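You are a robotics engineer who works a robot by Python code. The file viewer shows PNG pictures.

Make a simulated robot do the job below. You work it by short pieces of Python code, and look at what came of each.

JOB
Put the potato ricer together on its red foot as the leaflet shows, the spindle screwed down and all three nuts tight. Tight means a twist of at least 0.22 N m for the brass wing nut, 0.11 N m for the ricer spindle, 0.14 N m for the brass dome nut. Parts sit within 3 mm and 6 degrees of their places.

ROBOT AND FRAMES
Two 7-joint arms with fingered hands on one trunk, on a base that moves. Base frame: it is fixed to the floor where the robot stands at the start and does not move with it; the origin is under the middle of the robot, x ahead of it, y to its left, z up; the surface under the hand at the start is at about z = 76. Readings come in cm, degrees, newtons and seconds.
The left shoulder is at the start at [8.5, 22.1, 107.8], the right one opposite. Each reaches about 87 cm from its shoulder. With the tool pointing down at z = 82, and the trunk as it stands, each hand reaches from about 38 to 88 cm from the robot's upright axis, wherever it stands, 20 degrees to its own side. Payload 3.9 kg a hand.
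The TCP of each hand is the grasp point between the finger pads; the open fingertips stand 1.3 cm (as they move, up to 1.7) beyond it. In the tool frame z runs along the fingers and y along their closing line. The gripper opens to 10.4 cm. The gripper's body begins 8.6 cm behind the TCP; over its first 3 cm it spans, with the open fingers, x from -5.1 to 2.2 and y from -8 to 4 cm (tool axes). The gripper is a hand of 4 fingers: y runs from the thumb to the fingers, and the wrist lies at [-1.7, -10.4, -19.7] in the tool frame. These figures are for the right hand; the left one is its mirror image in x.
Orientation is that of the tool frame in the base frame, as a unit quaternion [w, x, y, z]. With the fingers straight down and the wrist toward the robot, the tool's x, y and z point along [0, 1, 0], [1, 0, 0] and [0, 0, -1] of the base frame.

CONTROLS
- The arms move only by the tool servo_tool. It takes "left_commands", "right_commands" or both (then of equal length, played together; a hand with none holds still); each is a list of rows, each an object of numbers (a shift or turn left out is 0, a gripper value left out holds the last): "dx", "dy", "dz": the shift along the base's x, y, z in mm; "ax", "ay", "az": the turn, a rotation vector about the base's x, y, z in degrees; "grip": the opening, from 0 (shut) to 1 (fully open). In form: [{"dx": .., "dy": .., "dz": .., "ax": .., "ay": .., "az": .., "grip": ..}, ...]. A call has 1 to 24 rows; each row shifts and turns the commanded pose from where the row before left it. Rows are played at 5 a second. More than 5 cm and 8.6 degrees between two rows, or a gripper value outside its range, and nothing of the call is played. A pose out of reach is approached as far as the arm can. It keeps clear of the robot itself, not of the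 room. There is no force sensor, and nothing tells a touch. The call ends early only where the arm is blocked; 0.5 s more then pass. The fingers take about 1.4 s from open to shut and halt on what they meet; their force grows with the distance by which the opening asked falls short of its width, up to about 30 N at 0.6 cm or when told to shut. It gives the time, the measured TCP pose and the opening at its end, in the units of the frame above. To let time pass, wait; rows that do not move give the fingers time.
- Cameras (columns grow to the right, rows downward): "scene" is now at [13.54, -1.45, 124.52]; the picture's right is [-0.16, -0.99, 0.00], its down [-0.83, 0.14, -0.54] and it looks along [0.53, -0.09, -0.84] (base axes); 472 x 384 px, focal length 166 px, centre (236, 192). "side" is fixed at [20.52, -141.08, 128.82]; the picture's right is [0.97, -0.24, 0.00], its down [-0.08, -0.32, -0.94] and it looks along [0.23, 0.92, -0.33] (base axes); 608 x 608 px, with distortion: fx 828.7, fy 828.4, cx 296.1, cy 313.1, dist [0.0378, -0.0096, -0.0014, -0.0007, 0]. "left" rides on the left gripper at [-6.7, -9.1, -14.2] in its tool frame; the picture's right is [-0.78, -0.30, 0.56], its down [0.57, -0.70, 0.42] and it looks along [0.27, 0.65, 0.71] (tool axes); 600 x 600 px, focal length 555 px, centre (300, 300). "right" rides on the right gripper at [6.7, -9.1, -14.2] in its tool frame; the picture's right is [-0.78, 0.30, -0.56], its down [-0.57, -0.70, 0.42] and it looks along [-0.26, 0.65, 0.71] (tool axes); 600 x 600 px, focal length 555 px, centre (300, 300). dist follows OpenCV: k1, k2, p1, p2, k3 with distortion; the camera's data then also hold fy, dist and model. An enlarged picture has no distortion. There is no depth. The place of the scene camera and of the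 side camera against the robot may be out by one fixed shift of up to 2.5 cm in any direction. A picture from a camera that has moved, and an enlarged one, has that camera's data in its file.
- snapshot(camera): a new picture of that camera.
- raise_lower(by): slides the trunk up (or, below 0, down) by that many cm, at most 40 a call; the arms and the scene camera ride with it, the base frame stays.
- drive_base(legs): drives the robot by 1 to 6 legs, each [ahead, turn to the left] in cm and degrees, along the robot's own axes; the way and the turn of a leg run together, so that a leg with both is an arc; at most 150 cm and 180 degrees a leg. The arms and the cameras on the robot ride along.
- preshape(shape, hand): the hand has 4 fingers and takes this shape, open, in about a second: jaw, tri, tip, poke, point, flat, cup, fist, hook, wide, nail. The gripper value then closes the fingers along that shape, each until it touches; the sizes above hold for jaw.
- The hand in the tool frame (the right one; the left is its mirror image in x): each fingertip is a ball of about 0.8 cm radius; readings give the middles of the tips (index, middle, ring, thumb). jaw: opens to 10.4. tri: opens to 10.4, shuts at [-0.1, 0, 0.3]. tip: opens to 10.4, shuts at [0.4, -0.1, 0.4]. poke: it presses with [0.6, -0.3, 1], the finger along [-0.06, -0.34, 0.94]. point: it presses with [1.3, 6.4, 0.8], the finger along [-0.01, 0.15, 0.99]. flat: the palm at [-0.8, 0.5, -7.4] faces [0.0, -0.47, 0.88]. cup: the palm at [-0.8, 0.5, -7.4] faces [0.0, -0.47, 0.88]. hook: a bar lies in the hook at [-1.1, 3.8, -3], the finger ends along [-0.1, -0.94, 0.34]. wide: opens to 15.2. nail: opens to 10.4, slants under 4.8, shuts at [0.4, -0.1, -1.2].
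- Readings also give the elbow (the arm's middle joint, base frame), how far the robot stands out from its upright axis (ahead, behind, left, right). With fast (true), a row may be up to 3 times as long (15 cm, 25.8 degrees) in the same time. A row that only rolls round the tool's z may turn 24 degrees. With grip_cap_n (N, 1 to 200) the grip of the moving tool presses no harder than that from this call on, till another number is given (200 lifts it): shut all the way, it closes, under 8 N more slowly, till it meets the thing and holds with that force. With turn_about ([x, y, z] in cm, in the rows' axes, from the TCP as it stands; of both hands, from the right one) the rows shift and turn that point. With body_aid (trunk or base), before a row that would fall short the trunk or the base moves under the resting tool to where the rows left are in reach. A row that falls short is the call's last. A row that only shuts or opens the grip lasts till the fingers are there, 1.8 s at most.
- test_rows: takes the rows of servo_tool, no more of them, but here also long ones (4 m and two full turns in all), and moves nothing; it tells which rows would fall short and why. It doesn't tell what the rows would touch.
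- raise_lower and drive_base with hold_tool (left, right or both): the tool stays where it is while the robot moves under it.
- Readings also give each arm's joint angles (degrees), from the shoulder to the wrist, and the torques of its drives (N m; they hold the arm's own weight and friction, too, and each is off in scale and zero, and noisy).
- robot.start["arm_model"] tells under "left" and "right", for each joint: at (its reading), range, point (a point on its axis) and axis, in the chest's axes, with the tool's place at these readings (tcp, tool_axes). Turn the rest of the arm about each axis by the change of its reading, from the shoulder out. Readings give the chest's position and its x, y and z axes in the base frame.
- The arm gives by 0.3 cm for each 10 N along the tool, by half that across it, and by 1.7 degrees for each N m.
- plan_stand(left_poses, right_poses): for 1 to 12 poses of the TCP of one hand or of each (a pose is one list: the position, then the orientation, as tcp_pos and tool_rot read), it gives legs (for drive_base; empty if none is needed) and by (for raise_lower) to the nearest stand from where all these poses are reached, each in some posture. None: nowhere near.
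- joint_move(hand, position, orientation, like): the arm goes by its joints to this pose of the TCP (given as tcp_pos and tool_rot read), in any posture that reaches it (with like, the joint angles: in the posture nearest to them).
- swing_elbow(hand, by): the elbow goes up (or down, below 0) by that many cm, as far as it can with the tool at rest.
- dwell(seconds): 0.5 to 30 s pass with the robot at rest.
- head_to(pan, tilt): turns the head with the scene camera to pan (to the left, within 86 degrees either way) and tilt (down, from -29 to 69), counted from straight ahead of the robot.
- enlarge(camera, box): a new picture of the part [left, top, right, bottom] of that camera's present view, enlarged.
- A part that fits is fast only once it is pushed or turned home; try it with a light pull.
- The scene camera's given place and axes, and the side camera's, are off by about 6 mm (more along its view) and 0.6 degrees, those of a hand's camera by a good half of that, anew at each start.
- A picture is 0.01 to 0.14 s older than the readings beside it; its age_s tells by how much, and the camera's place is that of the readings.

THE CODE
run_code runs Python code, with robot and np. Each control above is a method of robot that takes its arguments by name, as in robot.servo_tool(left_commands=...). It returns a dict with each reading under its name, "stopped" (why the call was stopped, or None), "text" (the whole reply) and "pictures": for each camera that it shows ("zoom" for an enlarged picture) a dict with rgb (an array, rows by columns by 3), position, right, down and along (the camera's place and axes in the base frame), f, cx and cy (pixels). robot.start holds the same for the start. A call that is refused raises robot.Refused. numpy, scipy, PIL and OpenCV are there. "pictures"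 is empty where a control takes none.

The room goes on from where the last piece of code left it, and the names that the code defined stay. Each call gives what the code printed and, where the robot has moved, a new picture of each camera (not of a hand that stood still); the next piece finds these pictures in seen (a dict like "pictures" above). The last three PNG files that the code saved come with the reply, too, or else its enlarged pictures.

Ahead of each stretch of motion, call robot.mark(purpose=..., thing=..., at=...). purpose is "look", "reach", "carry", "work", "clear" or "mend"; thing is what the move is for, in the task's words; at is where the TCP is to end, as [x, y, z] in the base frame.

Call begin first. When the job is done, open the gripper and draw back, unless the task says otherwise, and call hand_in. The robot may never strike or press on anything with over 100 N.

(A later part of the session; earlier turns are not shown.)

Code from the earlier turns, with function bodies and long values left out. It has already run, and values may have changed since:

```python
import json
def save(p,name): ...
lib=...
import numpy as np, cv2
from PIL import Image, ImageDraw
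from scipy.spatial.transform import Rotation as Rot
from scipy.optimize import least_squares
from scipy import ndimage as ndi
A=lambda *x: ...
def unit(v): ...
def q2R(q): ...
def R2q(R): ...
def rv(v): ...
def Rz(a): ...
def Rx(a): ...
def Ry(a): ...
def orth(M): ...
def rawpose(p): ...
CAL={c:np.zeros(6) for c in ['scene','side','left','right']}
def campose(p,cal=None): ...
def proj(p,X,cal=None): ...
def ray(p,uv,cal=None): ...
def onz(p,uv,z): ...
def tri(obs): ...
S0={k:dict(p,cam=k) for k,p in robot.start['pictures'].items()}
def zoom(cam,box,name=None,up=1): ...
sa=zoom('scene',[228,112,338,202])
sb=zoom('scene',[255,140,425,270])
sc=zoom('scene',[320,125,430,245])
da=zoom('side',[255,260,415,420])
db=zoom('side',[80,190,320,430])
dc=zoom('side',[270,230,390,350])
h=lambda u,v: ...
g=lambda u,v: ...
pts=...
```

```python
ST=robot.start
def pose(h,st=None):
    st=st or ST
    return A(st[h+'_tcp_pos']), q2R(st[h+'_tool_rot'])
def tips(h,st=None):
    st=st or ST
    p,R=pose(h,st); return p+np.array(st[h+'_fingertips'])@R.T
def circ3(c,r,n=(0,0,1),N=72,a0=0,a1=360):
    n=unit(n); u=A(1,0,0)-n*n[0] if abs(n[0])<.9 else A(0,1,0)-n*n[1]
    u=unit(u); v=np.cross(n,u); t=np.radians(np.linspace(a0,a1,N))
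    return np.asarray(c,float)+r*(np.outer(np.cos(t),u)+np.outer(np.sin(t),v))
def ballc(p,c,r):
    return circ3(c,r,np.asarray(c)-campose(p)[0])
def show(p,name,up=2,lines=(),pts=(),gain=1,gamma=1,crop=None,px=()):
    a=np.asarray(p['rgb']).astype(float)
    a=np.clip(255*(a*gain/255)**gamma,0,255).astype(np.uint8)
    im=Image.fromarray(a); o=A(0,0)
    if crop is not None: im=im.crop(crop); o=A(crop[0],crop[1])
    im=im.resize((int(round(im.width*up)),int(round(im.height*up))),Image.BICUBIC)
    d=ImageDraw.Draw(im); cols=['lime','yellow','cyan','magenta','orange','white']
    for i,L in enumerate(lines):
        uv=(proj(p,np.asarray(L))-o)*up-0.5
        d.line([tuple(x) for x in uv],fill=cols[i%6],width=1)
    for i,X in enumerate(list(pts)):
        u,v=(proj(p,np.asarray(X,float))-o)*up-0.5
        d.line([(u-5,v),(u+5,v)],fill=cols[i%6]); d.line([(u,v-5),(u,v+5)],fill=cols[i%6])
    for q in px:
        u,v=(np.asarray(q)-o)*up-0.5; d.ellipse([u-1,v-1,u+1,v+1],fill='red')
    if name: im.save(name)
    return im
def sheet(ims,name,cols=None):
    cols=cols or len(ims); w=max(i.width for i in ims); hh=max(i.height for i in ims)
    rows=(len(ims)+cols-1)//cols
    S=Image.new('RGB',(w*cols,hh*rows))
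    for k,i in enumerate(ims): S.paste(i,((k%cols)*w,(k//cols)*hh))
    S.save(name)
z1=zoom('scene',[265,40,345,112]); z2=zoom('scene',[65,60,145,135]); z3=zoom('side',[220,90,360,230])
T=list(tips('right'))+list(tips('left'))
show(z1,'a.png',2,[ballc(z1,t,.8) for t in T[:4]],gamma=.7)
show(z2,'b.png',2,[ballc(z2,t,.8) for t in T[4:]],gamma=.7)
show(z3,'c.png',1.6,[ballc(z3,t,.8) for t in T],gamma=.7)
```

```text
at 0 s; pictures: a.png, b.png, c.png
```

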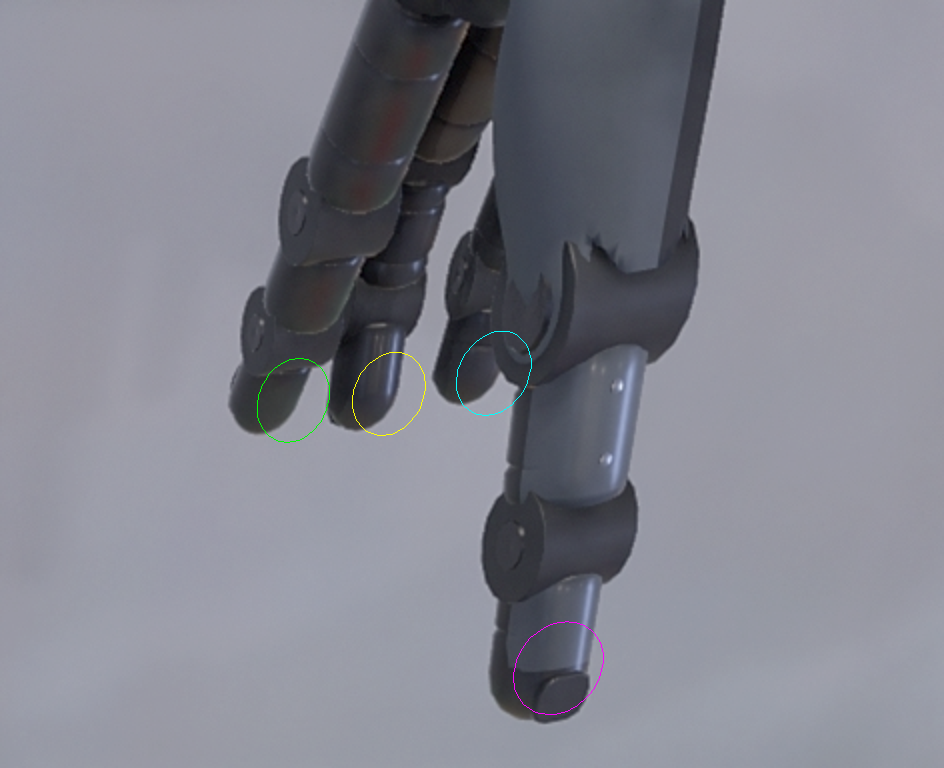

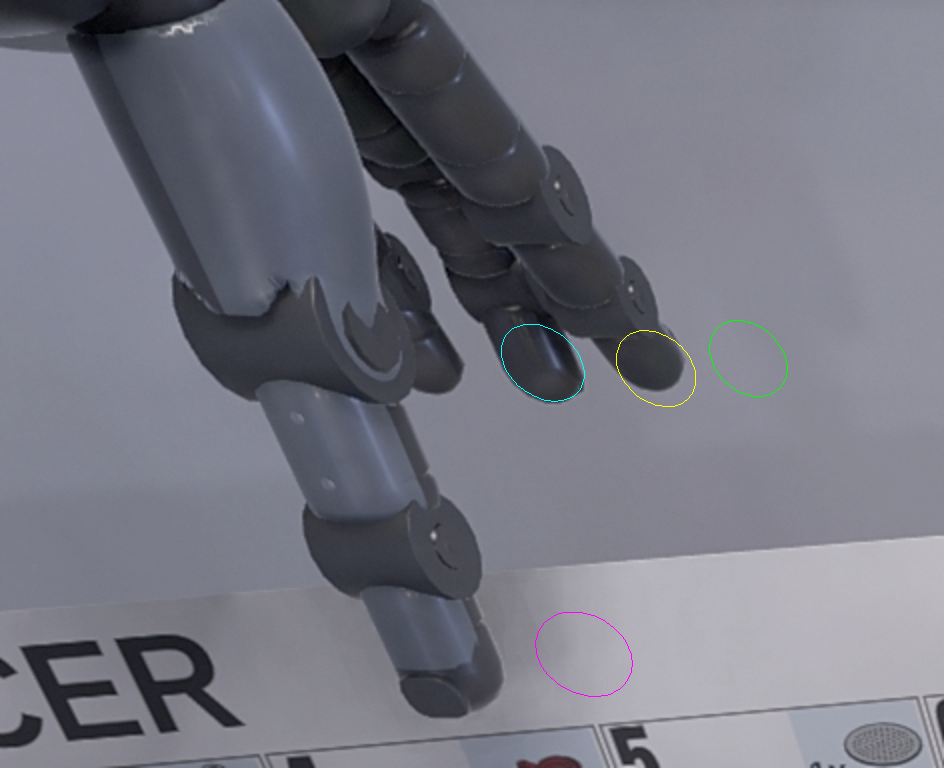

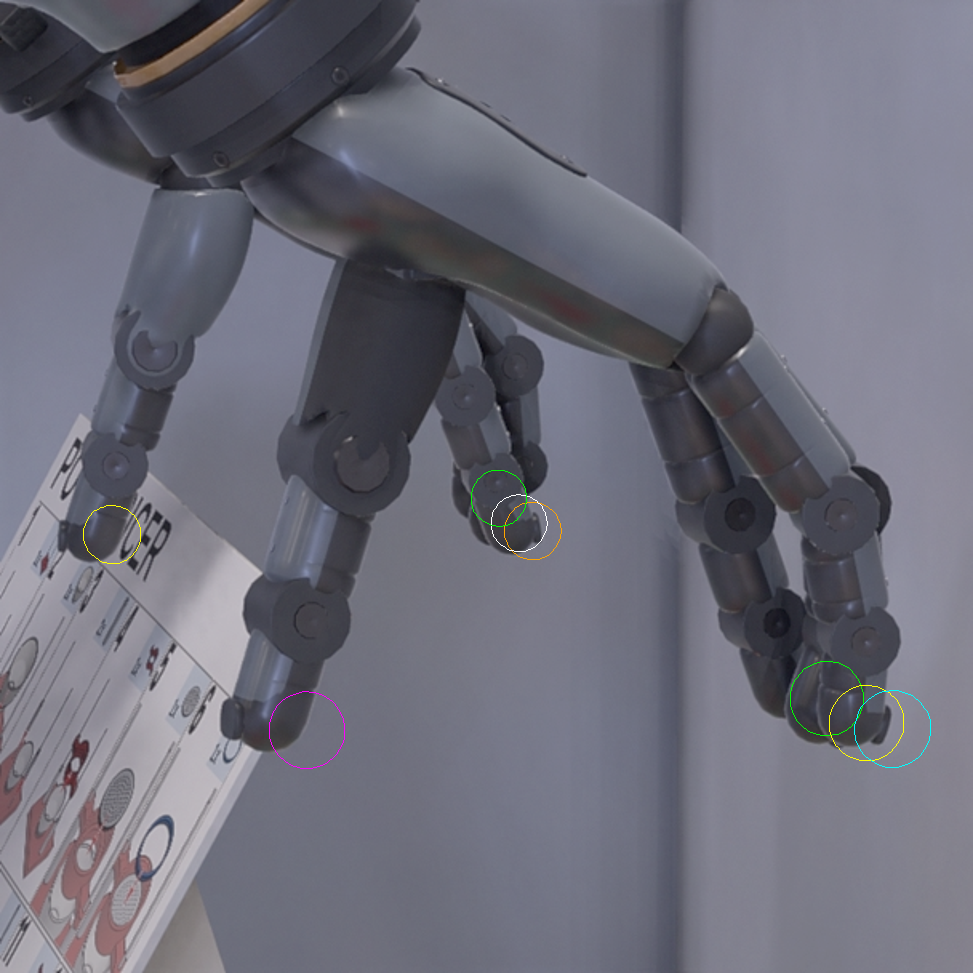

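```python
known=[(z1,h(264,392),T[0]),(z1,h(365,389),T[1]),(z1,h(470,363),T[2]),(z1,h(533,672),T[3]),
(z2,h(645,353),T[4]),(z2,h(545,364),T[5]),(z2,h(423,354),T[6]),(z2,h(456,668),T[7]),
(z3,g(271,714),T[3]),(z3,g(852,709),T[2]),(z3,g(820,705),T[1]),(z3,g(88,533),T[7])]
def perp(p,uv,X,cal):
    c,R=campose(p,cal); d=np.linalg.norm(X-c)
    c,dd=ray(p,uv,cal); e=(X-c)-dd*((X-c)@dd)
    return R.T@e
def bundle():
    names=list(pts); X0=np.array([tri(pts[k][:2])[0] for k in names])
    cams=['scene','side','left','right']
    def un(x): return {c:x[6*i:6*i+6] for i,c in enumerate(cams)}, x[24:].reshape(-1,3)
    def f(x):
        cal,X=un(x); r=[]
        for p,uv,Y in known: r+=list(perp(p,uv,Y,cal)/0.1)
        for k,Y in zip(names,X):
            for p,uv in pts[k]: r+=list(perp(p,uv,Y,cal)/0.06)
        D=dict(zip(names,X))
        for s in 'LR': r+=list((D['rod%s_top'%s]-D['rod%s_bot'%s])[:2]/0.05)
        for a,b in [('rodL_top','rodR_top'),('rodL_bot','rodR_bot'),('s1','s2'),('l1','l2')]: r.append((D[a][2]-D[b][2])/0.05)
        for c in cams:
            r+=list(cal[c][:3]/(1.5 if c in('scene','side') else .25)); r+=list(cal[c][3:]/(.5 if c in('scene','side') else .3))
        return np.array(r)
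    s=least_squares(f,np.r_[np.zeros(24),X0.ravel()],loss='soft_l1')
    cal,X=un(s.x); return cal,dict(zip(names,X)),s
cal,D,s=bundle()
for c in cal: print(c,cal[c], rawpose(S0[c])[1]@cal[c][:3])
for k in D: print(k,D[k])
print(s.cost); print(s.fun[:36].reshape(-1,3))
CAL.update(cal)
```

```text
scene [ 0.928 -0.682  1.972  0.45   0.332  0.126] [ 1.467 -1.183 -1.289]
side [ 0.921  1.378 -1.784  0.329 -0.045  0.039] [ 0.38  -2.295 -0.719]
left [ 0.  0.  0.  0. -0.  0.] [ 0.  0. -0.]
right [-0.088 -0.08  -0.005  0.117  0.006 -0.356] [ 0.027  0.115 -0.012]
rodL_top [ 29.698 -17.579 103.406]
rodR_top [ 31.245 -36.546 103.402]
rodL_bot [ 29.667 -17.582  77.811]
rodR_bot [ 31.235 -36.565  77.822]
s1 [ 60.288 -13.723  83.787]
s2 [ 60.092 -18.71   83.785]
l1 [ 59.953 -23.716  90.805]
l2 [ 59.798 -28.75   90.801]
w2 [ 53.654 -35.314  76.954]
sieve [ 52.518 -27.686  77.841]
spin [ 59.493 -36.169  86.607]
boardBR [ 46.198 -40.207  76.628]
12.52441966799103
[[-0.258  0.024  0.093]
 [-0.693 -0.544 -0.132]
 [ 0.293  0.345  0.123]
 [ 0.934 -0.461 -0.666]
 [-0.216  0.559  0.179]
 [ 0.295  0.298  0.392]
 [ 0.232  0.865  0.696]
 [-0.605 -0.485 -0.677]
 [ 0.177 -0.383 -0.047]
 [-0.756  0.278  0.083]
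 [ 0.76   0.14  -0.018]
 [ 0.27  -0.3   -0.032]]
at 0 s; pictures: none, as the robot has not moved
```

```python
CUR=dict(S0)
def zoomat(cam,X,half,base=None):
    p=base or CUR[cam]; X=np.asarray(X,float)
    c,R=campose(p); uv=proj(p,X); z=(X-c)@R[:,2]; d=np.linalg.norm(X-c)
    H,W=p['rgb'].shape[:2]; hp=half*p['f']/z*(d/z)**0.7
    hy=max(hp,H/12); hx=hy*W/H
    u=min(max(uv[0],hx),W-hx); v=min(max(uv[1],hy),H-hy)
    return zoom(cam,[max(0,u-hx),max(0,v-hy),min(W,u+hx),min(H,v+hy)])
def cyl(p,c0,c1,r,r1=None,N=20):
    c0=np.asarray(c0,float); c1=np.asarray(c1,float); a=unit(c1-c0); cam=campose(p)[0]
    r1=r if r1 is None else r1
    v=cam-c0; v=v-a*(v@a); d=np.linalg.norm(v); v/=d; w=np.cross(a,v); s=min(r/d,.99); 
    out=[]
    for sg in (1,-1):
        n=v*s+sg*w*np.sqrt(1-s*s); out.append(np.linspace(c0+r*n,c1+r1*n,N))
    return out
def edges(p,L,w=6,sig=1.0,pol=0,thr=2.0,chan=None):
    a=np.asarray(p['rgb']).astype(float)
    if chan is not None: a=(a@np.asarray(chan,float))[...,None]
    a=ndi.gaussian_filter(a,(sig,sig,0))
    uv=proj(p,L); t=np.gradient(uv,axis=0); t/=np.linalg.norm(t,axis=1)[:,None]+1e-9; n=np.stack([t[:,1],-t[:,0]],1)
    s=np.arange(-w,w+.01,.25); P=uv[:,None,:]+s[None,:,None]*n[:,None,:]
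    prof=0
    for o in (-1.5,0,1.5):
        Q=P+o*t[:,None,:]
        prof=prof+np.stack([ndi.map_coordinates(a[...,k],[Q[...,1]-.5,Q[...,0]-.5],order=1,mode='nearest') for k in range(a.shape[2])],-1)/3
    gr=(prof[:,4:]-prof[:,:-4]); ss=s[2:-2]
    m=np.linalg.norm(gr,axis=2) if pol==0 else np.maximum(pol*gr.sum(2),0)
    m=ndi.gaussian_filter1d(m,2,axis=1)
    k=(m*np.exp(-(ss/(1.2*w))**2)).argmax(1); mv=m[np.arange(len(k)),k]
    H,W=a.shape[:2]
    ok=(mv>thr)&(k>0)&(k<len(ss)-1)&(uv[:,0]>w)&(uv[:,0]<W-w)&(uv[:,1]>w)&(uv[:,1]<H-w)
    return uv+ss[k][:,None]*n, n, ok
def fitmodel(model,x0,ws=(8,4,2.5),prior=None,verbose=True,**kw):
    """model(x)-> list of (pic, polyline3d[,opts])"""
    x=np.array(x0,float); x00=x.copy()
    for w in ws:
        M=model(x); E=[edges(m[0],m[1],w,**dict(kw,**(m[2] if len(m)>2 else {}))) for m in M]
        def f(y):
            r=[(((proj(m[0],m[1])-e)*n).sum(1))[ok] for m,(e,n,ok) in zip(model(y),E)]
            r.append((y-x00)/(np.asarray(prior,float) if prior is not None else 10.))
            return np.concatenate(r)
        s=least_squares(f,x,loss='cauchy',f_scale=max(.5,w/5)); x=s.x
    if verbose:
        rr=s.fun[:-len(x)]; print('fit',x,'n',len(rr),'med|r| %.2f px'%np.median(np.abs(rr)))
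    return x
def showmodel(M,name,up=None,cols=None,**kw):
    ps=[]
    for m in M:
        if not any(m[0] is q for q in ps): ps.append(m[0])
    ims=[show(p,None,up or 768/p['rgb'].shape[0],[m[1] for m in M if m[0] is p],**kw) for p in ps]
    sheet(ims,name,cols)
def look(X,half,name,cams=('scene','side'),lines=(),pts=(),H=768,**kw):
    ps=[zoomat(c,X,half) for c in cams]
    sheet([show(p,None,H/p['rgb'].shape[0],lines,pts,**kw) for p in ps],name)
    return ps
bw=tri([(S0['scene'],(175,262)),(db,g(185,420))]); print(bw)
B=look(bw[0]-A(0,0,1.5),7.5,'a.png',lines=[circ3(bw[0],5.5)])
F=look([30.45,-27.06,78],6,'b.png',lines=[circ3([30.45,-27.06,78.2],3.5)])
RL=look(D['rodL_top']-A(0,0,1),2,'c.png',pts=[D['rodL_top']])
RR=[zoomat(c,D['rodR_top']-A(0,0,1),2) for c in('scene','side')]
```

```text
(array([25.321, 10.264, 80.925]), [0.26466491129382413, 0.26466491129382336])
at 0 s; pictures: a.png, b.png, c.png
```

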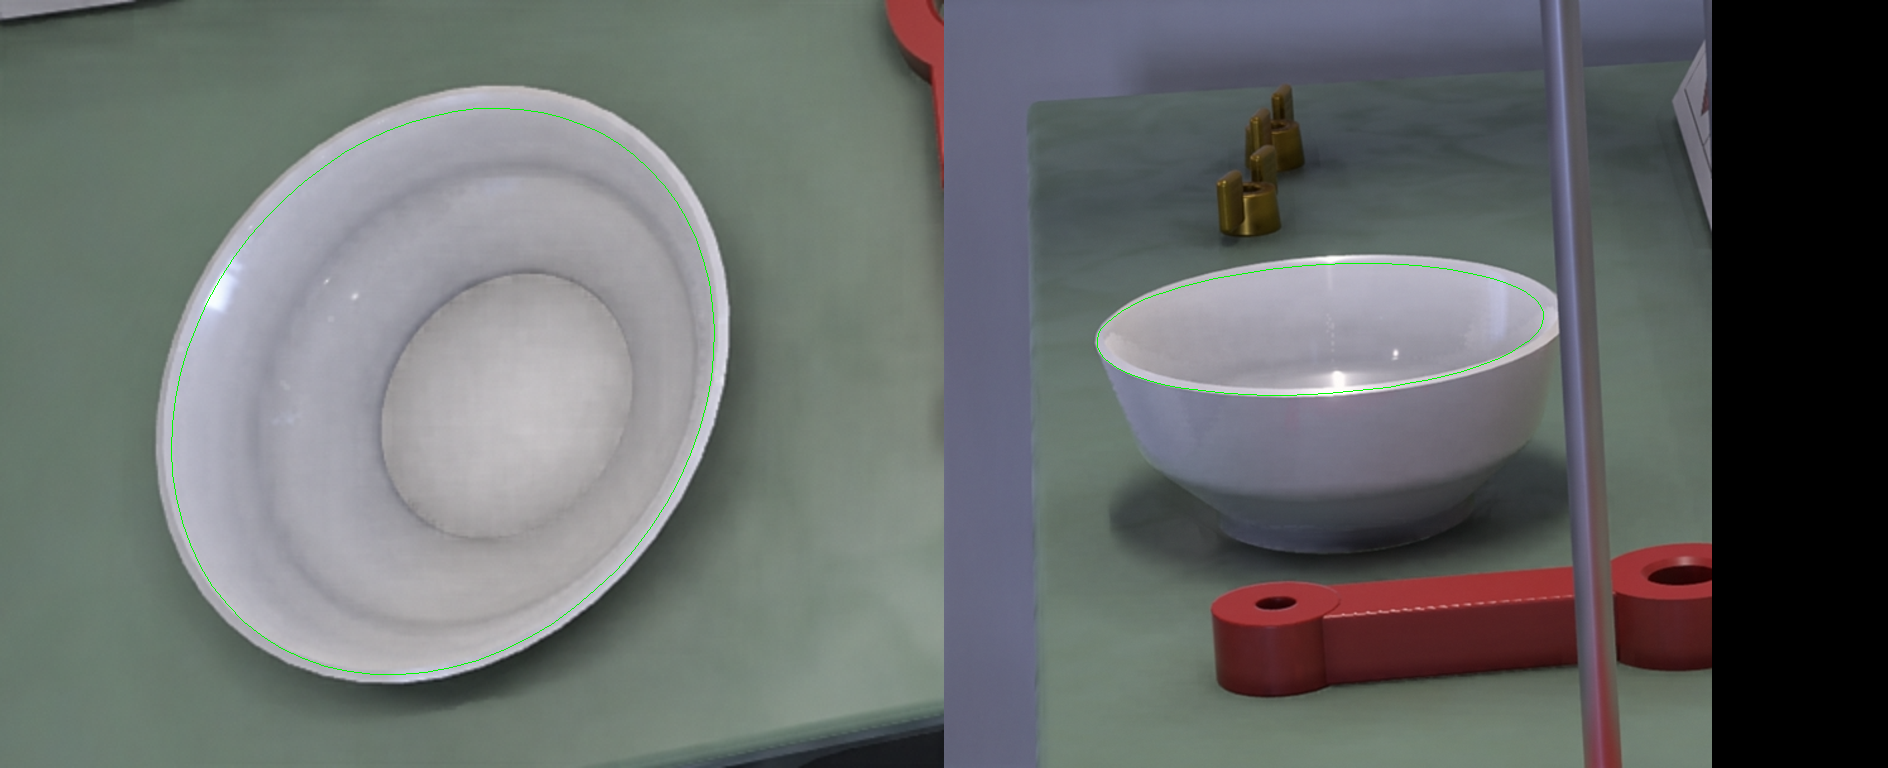

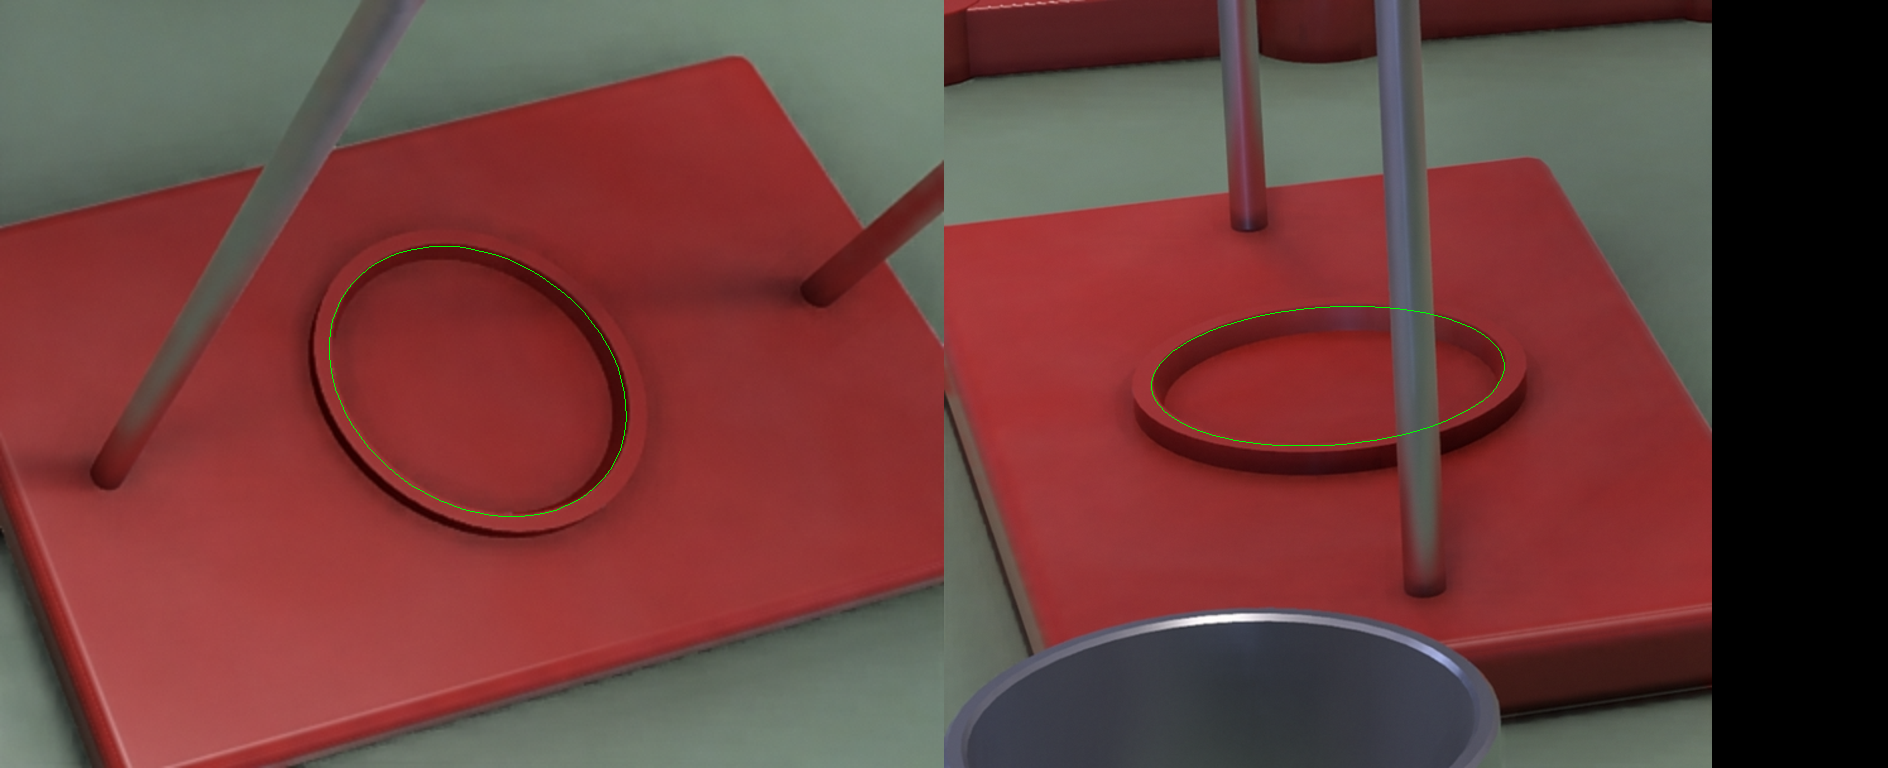

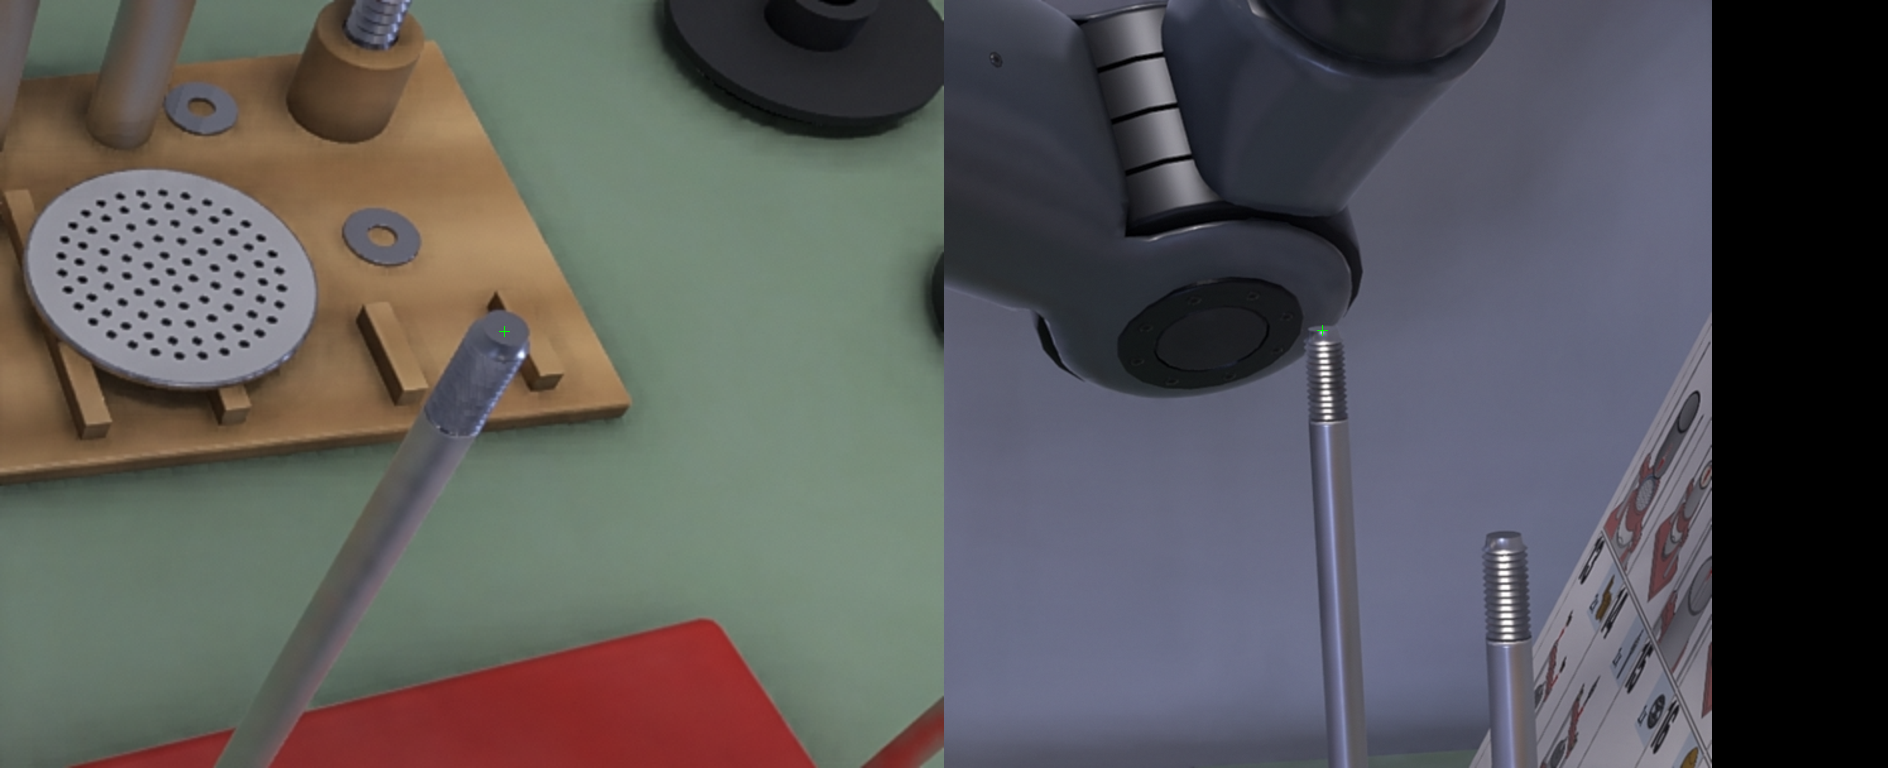

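```python
def m_bowl(x):
    c=A(x[0],x[1],x[2])
    return [(B[0],circ3(c,x[3],N=120)),(B[1],circ3(c,x[3],N=80,a0=0,a1=180)),(B[1],circ3([x[0],x[1],x[5]],x[4],N=40,a0=200,a1=330))]
xb=fitmodel(m_bowl,[25.45,10.2,80.95,5.75,3.2,76.2],ws=(6,4,2))
def m_rods(x):
    M=[]
    for (cx,cy),ps in (((x[0],x[1]),RL),((x[2],x[3]),RR)):
        for p in ps:
            for L in cyl(p,[cx,cy,96],[cx,cy,101.3],x[4]): M.append((p,L))
    return M
xr=fitmodel(m_rods,[29.7,-17.58,31.24,-36.55,.4],ws=(5,3,2))
def m_rods2(x):
    M=[]
    for (cx,cy) in ((x[0],x[1]),(x[2],x[3])):
        for p in F:
            for L in cyl(p,[cx,cy,78.2],[cx,cy,81],x[4]): M.append((p,L))
    return M
xr2=fitmodel(m_rods2,[29.7,-17.58,31.24,-36.55,.4],ws=(5,3,2))
showmodel(m_bowl(xb),'a.png',up=1)
cu=tri([(sc,h(682,573)),(S0['side'],(158,427))]); print('cup',cu)
wh=tri([(sc,h(412,277)),(S0['side'],(329,460))]); print('wheel',wh)
ld=tri([(sc,h(256,106)),(S0['side'],(426,434))]); print('lid',ld)
pl=tri([(S0['scene'],(213,123)),(dc,g(792,303))]); print('pl',pl)
ims=[]
Z={}
for k,X,hf in (('cup',cu[0]-A(0,0,3),6),('wheel',wh[0]-A(0,0,.7),5),('lid',ld[0]-A(0,0,1),5),('pl',pl[0]-A(0,0,5),8)):
    Z[k]=[zoomat(c,X,hf) for c in ('scene','side')]
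    ims+=[show(p,None,608/p['rgb'].shape[0],gamma=.65) for p in Z[k]]
sheet(ims[:4],'b.png',2); sheet(ims[4:],'c.png',2)
```

```text
fit [25.498 10.235 81.061  5.803  3.022 75.964] n 239 med|r| 0.24 px
fit [ 29.696 -17.58   31.247 -36.501   0.396] n 155 med|r| 0.01 px
fit [ 29.703 -17.591  31.243 -36.524   0.391] n 159 med|r| 0.01 px
cup (array([ 26.376, -51.427,  82.793]), [0.03112633274466205, 0.031126332744660014])
wheel (array([ 46.688, -55.692,  77.84 ]), [0.05936104667676091, 0.05936104667676276])
lid (array([ 60.531, -53.351,  78.635]), [0.056315931122436325, 0.05631593112244626])
pl (array([68.992, -3.586, 86.917]), [0.0582464917180583, 0.05824649171805913])
at 0 s; pictures: a.png, b.png, c.png
```

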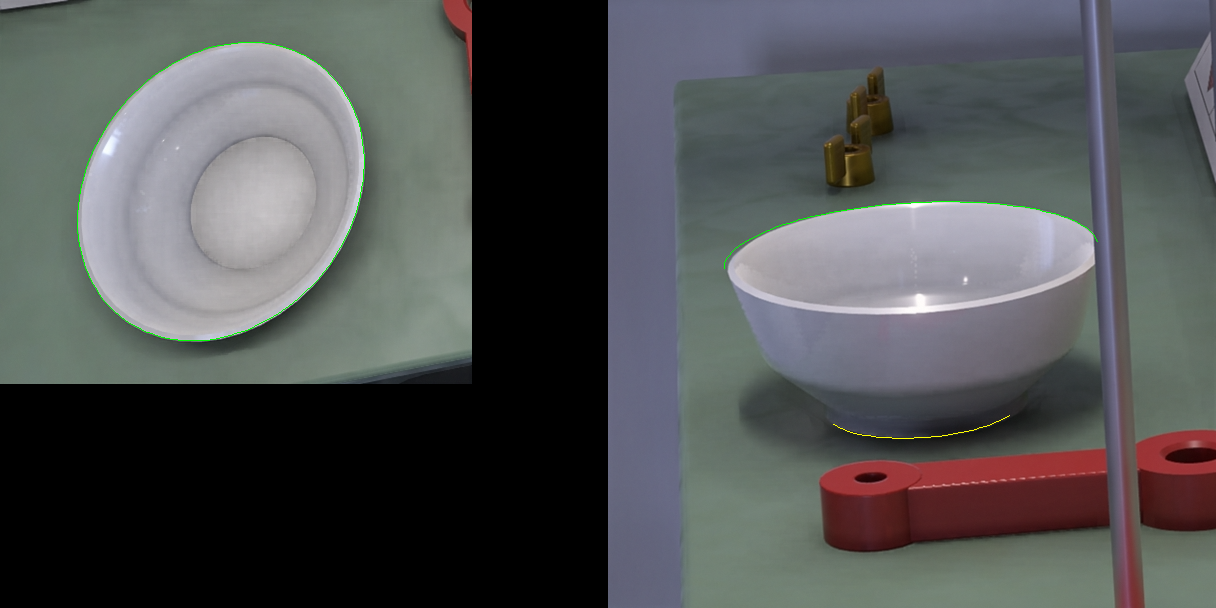

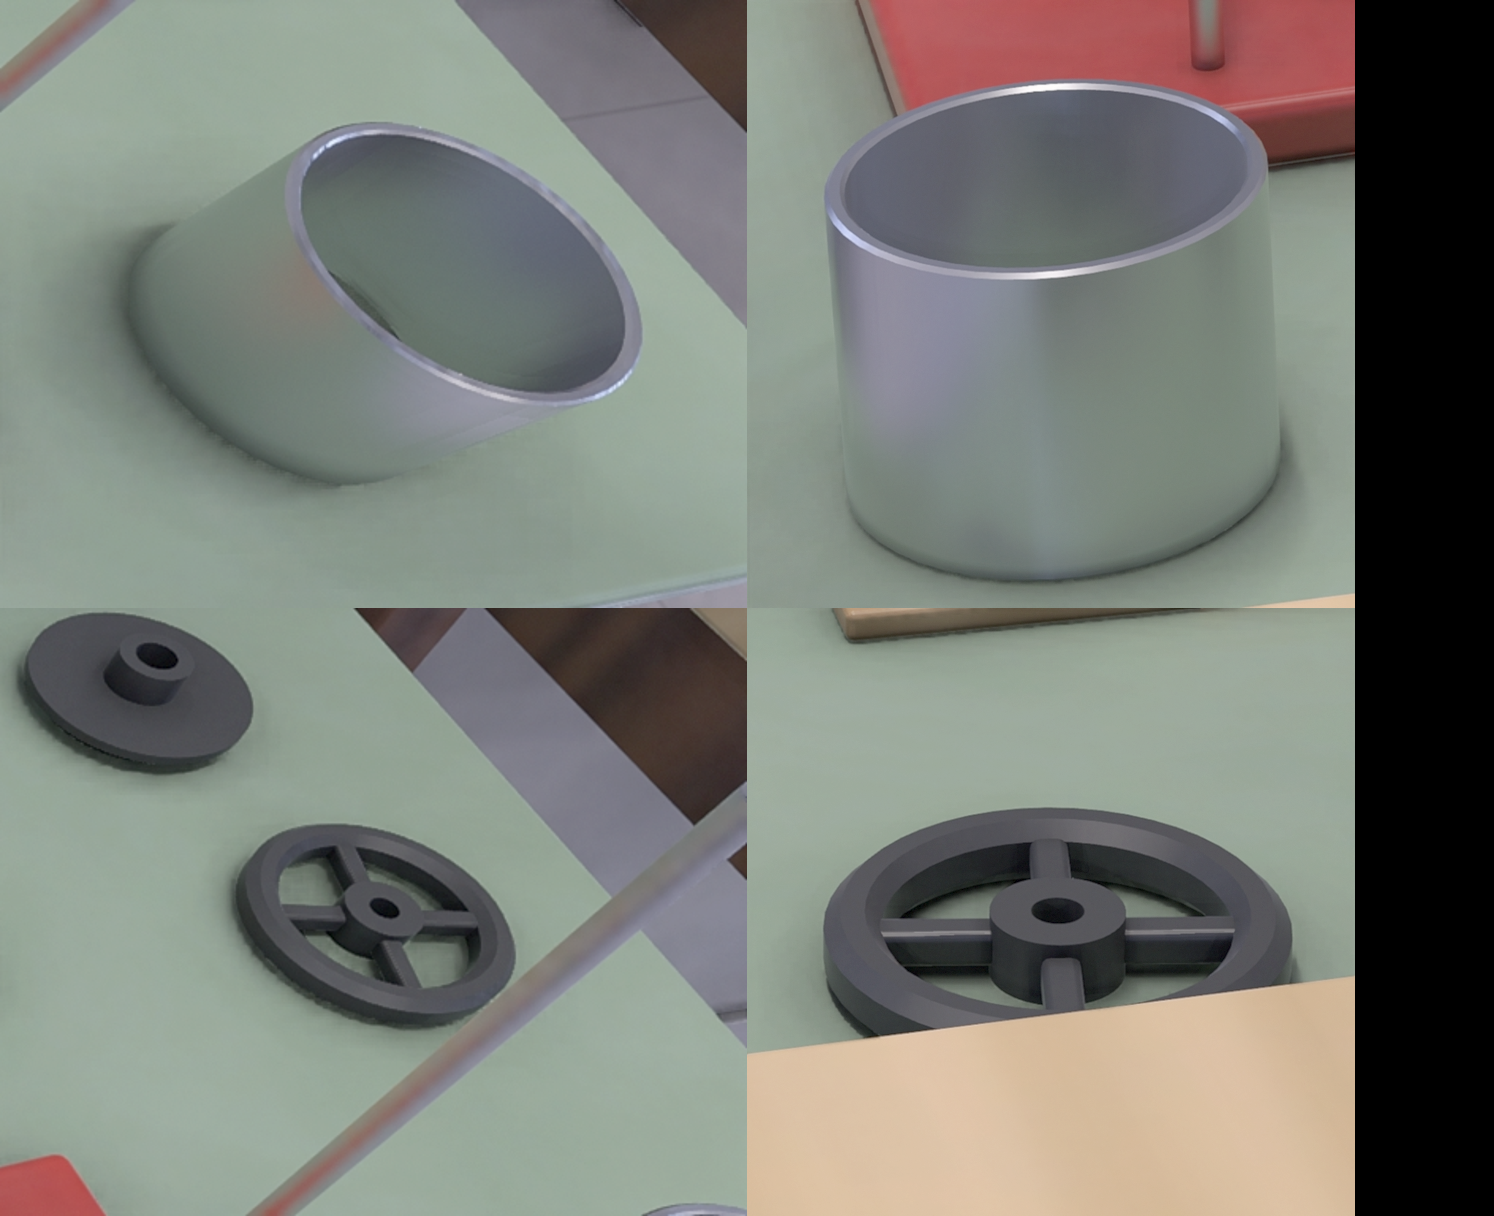

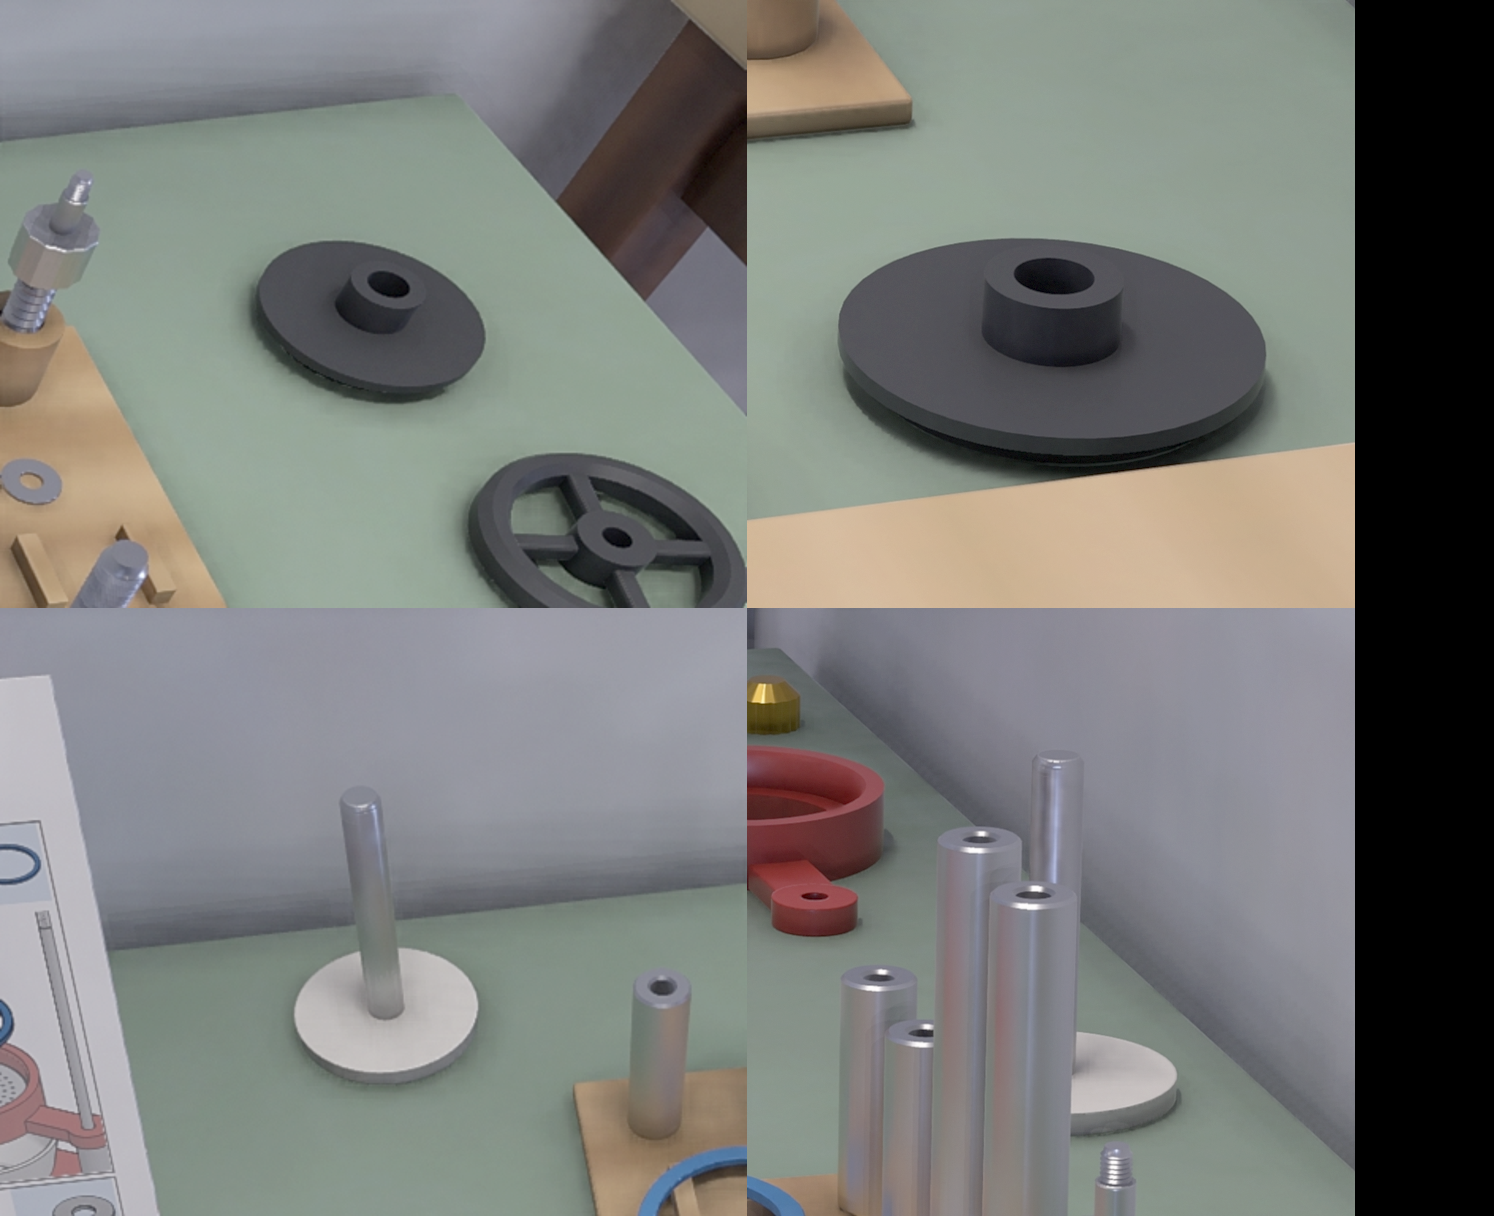

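```python
def edges(p,L,w=6,sig=1.0,pol=0,thr=2.0,chan=None):
    key=('_g',sig,None if chan is None else tuple(chan))
    if key not in p:
        a=np.asarray(p['rgb']).astype(np.float32)
        if chan is not None: a=(a@np.asarray(chan,np.float32))[...,None]
        p[key]=ndi.gaussian_filter(a,(sig,sig,0))
    a=p[key]
    uv=proj(p,L); t=np.gradient(uv,axis=0); t/=np.linalg.norm(t,axis=1)[:,None]+1e-9; n=np.stack([t[:,1],-t[:,0]],1)
    s=np.arange(-w-.5,w+.51,.25); P=uv[:,None,:]+s[None,:,None]*n[:,None,:]
    prof=0
    for o in (-1.5,0,1.5):
        Q=P+o*t[:,None,:]
        prof=prof+np.stack([ndi.map_coordinates(a[...,k],[Q[...,1]-.5,Q[...,0]-.5],order=1,mode='nearest') for k in range(a.shape[2])],-1)/3
    gr=(prof[:,4:]-prof[:,:-4]); ss=s[2:-2]
    m=np.linalg.norm(gr,axis=2) if pol==0 else np.maximum(pol*gr.sum(2),0)
    m=ndi.gaussian_filter1d(m,2,axis=1)
    ismax=np.zeros_like(m,bool); ismax[:,1:-1]=(m[:,1:-1]>=m[:,2:])&(m[:,1:-1]>m[:,:-2])
    k=(m*ismax*np.exp(-(ss/(1.2*w))**2)).argmax(1); ii=np.arange(len(k)); mv=m[ii,k]
    H,W=a.shape[:2]
    ok=(mv>thr)&ismax[ii,k]&(uv[:,0]>w)&(uv[:,0]<W-w)&(uv[:,1]>w)&(uv[:,1]<H-w)
    k=np.clip(k,1,len(ss)-2); den=m[ii,k-1]-2*m[ii,k]+m[ii,k+1]
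    off=np.clip(0.5*(m[ii,k-1]-m[ii,k+1])/np.where(np.abs(den)<1e-9,-1,den),-1,1)*.25
    return uv+(ss[k]+off)[:,None]*n, n, ok
def scale(p,X):
    c,R=campose(p); return ((np.asarray(X)-c)@R[:,2])/p['f']
def zat(p,uv,xy):
    c,d=ray(p,uv); t=((A(xy[0],xy[1])-c[:2])@d[:2])/(d[:2]@d[:2]); return c+t*d
for k,X in (('cup',cu[0]),('wheel',wh[0]),('lid',ld[0]),('pl',pl[0])): print(k,scale(Z[k][1],X))
p=Z['cup'][1]; s_=scale(p,cu[0]); print('cup OD',(1268-825)*s_,'ID',(1243-846)*s_)
p=Z['wheel'][1]; s_=scale(p,wh[0]); print('wheel OD',(1292-823)*s_,'hub',(1125-990)*s_,'hole',(1084-1031)*s_)
p=Z['lid'][1]; s_=scale(p,ld[0]); print('lid OD',(1266-838)*s_,'hub',(1123-983)*s_,'hole',(1094-1014)*s_)
p=Z['pl'][1]; s_=scale(p,pl[0]); print('stem',(1083-1031)*s_)
def c3(x,y,z,r,a0=0,a1=360,N=72): return circ3([x,y,z],r,N=N,a0=a0,a1=a1)
def m_cup(x):
    p,q=Z['cup']
    return [(p,c3(x[0],x[1],x[2],x[3],-100,40)),(q,c3(x[0],x[1],x[2],x[3],20,160)),(q,c3(x[0],x[1],x[4],x[3],200,340))]+[(q,L) for L in cyl(q,[x[0],x[1],78],[x[0],x[1],82.5],x[3])]
xcup=fitmodel(m_cup,[26.38,-51.43,82.8,4.2,76.1],ws=(8,4,2))
def m_lid(x):
    p,q=Z['lid']
    return [(p,c3(x[0],x[1],x[2],x[3],-110,20)),(q,c3(x[0],x[1],x[2],x[3],-10,150))]+[(r,c3(x[0],x[1],x[4],x[5])) for r in (p,q)]
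xlid=fitmodel(m_lid,[60.53,-53.35,77.1,4.4,78.63,.82],ws=(8,4,2))
def m_wh(x):
    p,q=Z['wheel']
    return [(r,c3(x[0],x[1],x[2],x[3])) for r in (p,q)]+[(q,c3(x[0],x[1],x[4],x[5],-30,0)),(q,c3(x[0],x[1],x[4],x[5],150,180))]
xwh=fitmodel(m_wh,[46.69,-55.69,77.84,.5,77.1,4.5],ws=(6,3,2),prior=[9,9,9,9,.01,9])
def m_pl(x):
    p,q=Z['pl']
    return [(p,c3(x[0],x[1],x[2],x[3],-90,90)),(q,c3(x[0],x[1],x[2],x[3],-20,50))]+[(p,L) for L in cyl(p,[x[0],x[1],78],[x[0],x[1],86.5],x[4])]+[(q,L) for L in cyl(q,[x[0],x[1],84],[x[0],x[1],86.5],x[4])]
xpl=fitmodel(m_pl,[69,-3.59,76.9,3.5,.7],ws=(8,4,2))
showmodel(m_cup(xcup)+m_lid(xlid)+m_wh(xwh)+m_pl(xpl),'a.png',up=.7,cols=4,gamma=.7)
Z['sl']=[zoomat(c,[60,-21,83],9) for c in ('scene','side')]
Z['sv']=[zoomat(c,[52.5,-27.7,77.8],5) for c in ('scene','side')]
Z['se']=[zoomat(c,[52.5,-17,78],5) for c in ('scene','side')]
Z['sp']=[zoomat(c,[59.5,-36.2,82],5) for c in ('scene','side')]
sheet([show(p,None,608/p['rgb'].shape[0]) for p in Z['se']+Z['sp']],'b.png',2)
```

```text
cup 0.020252914122820948
wheel 0.020562441682695786
lid 0.021766482164360498
pl 0.030615241431430115
cup OD 8.97204095640968 ID 8.040406906759916
wheel OD 9.643785149184323 hub 2.775929627163931 hole 1.0898094091828767
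lid OD 9.316054366346293 hub 3.0473075030104697 hole 1.7413185731488399
stem 1.591992554434366
fit [ 26.305 -51.439  82.798   4.174  76.006] n 172 med|r| 0.43 px
fit [ 60.47  -53.611  77.055   4.611  78.465   0.862] n 288 med|r| 0.15 px
fit [ 46.689 -55.73   77.701   0.504  77.175   4.599] n 130 med|r| 0.26 px
fit [69.012 -3.615 76.737  3.946  0.795] n 206 med|r| 0.16 px
at 0 s; pictures: a.png, b.png
```

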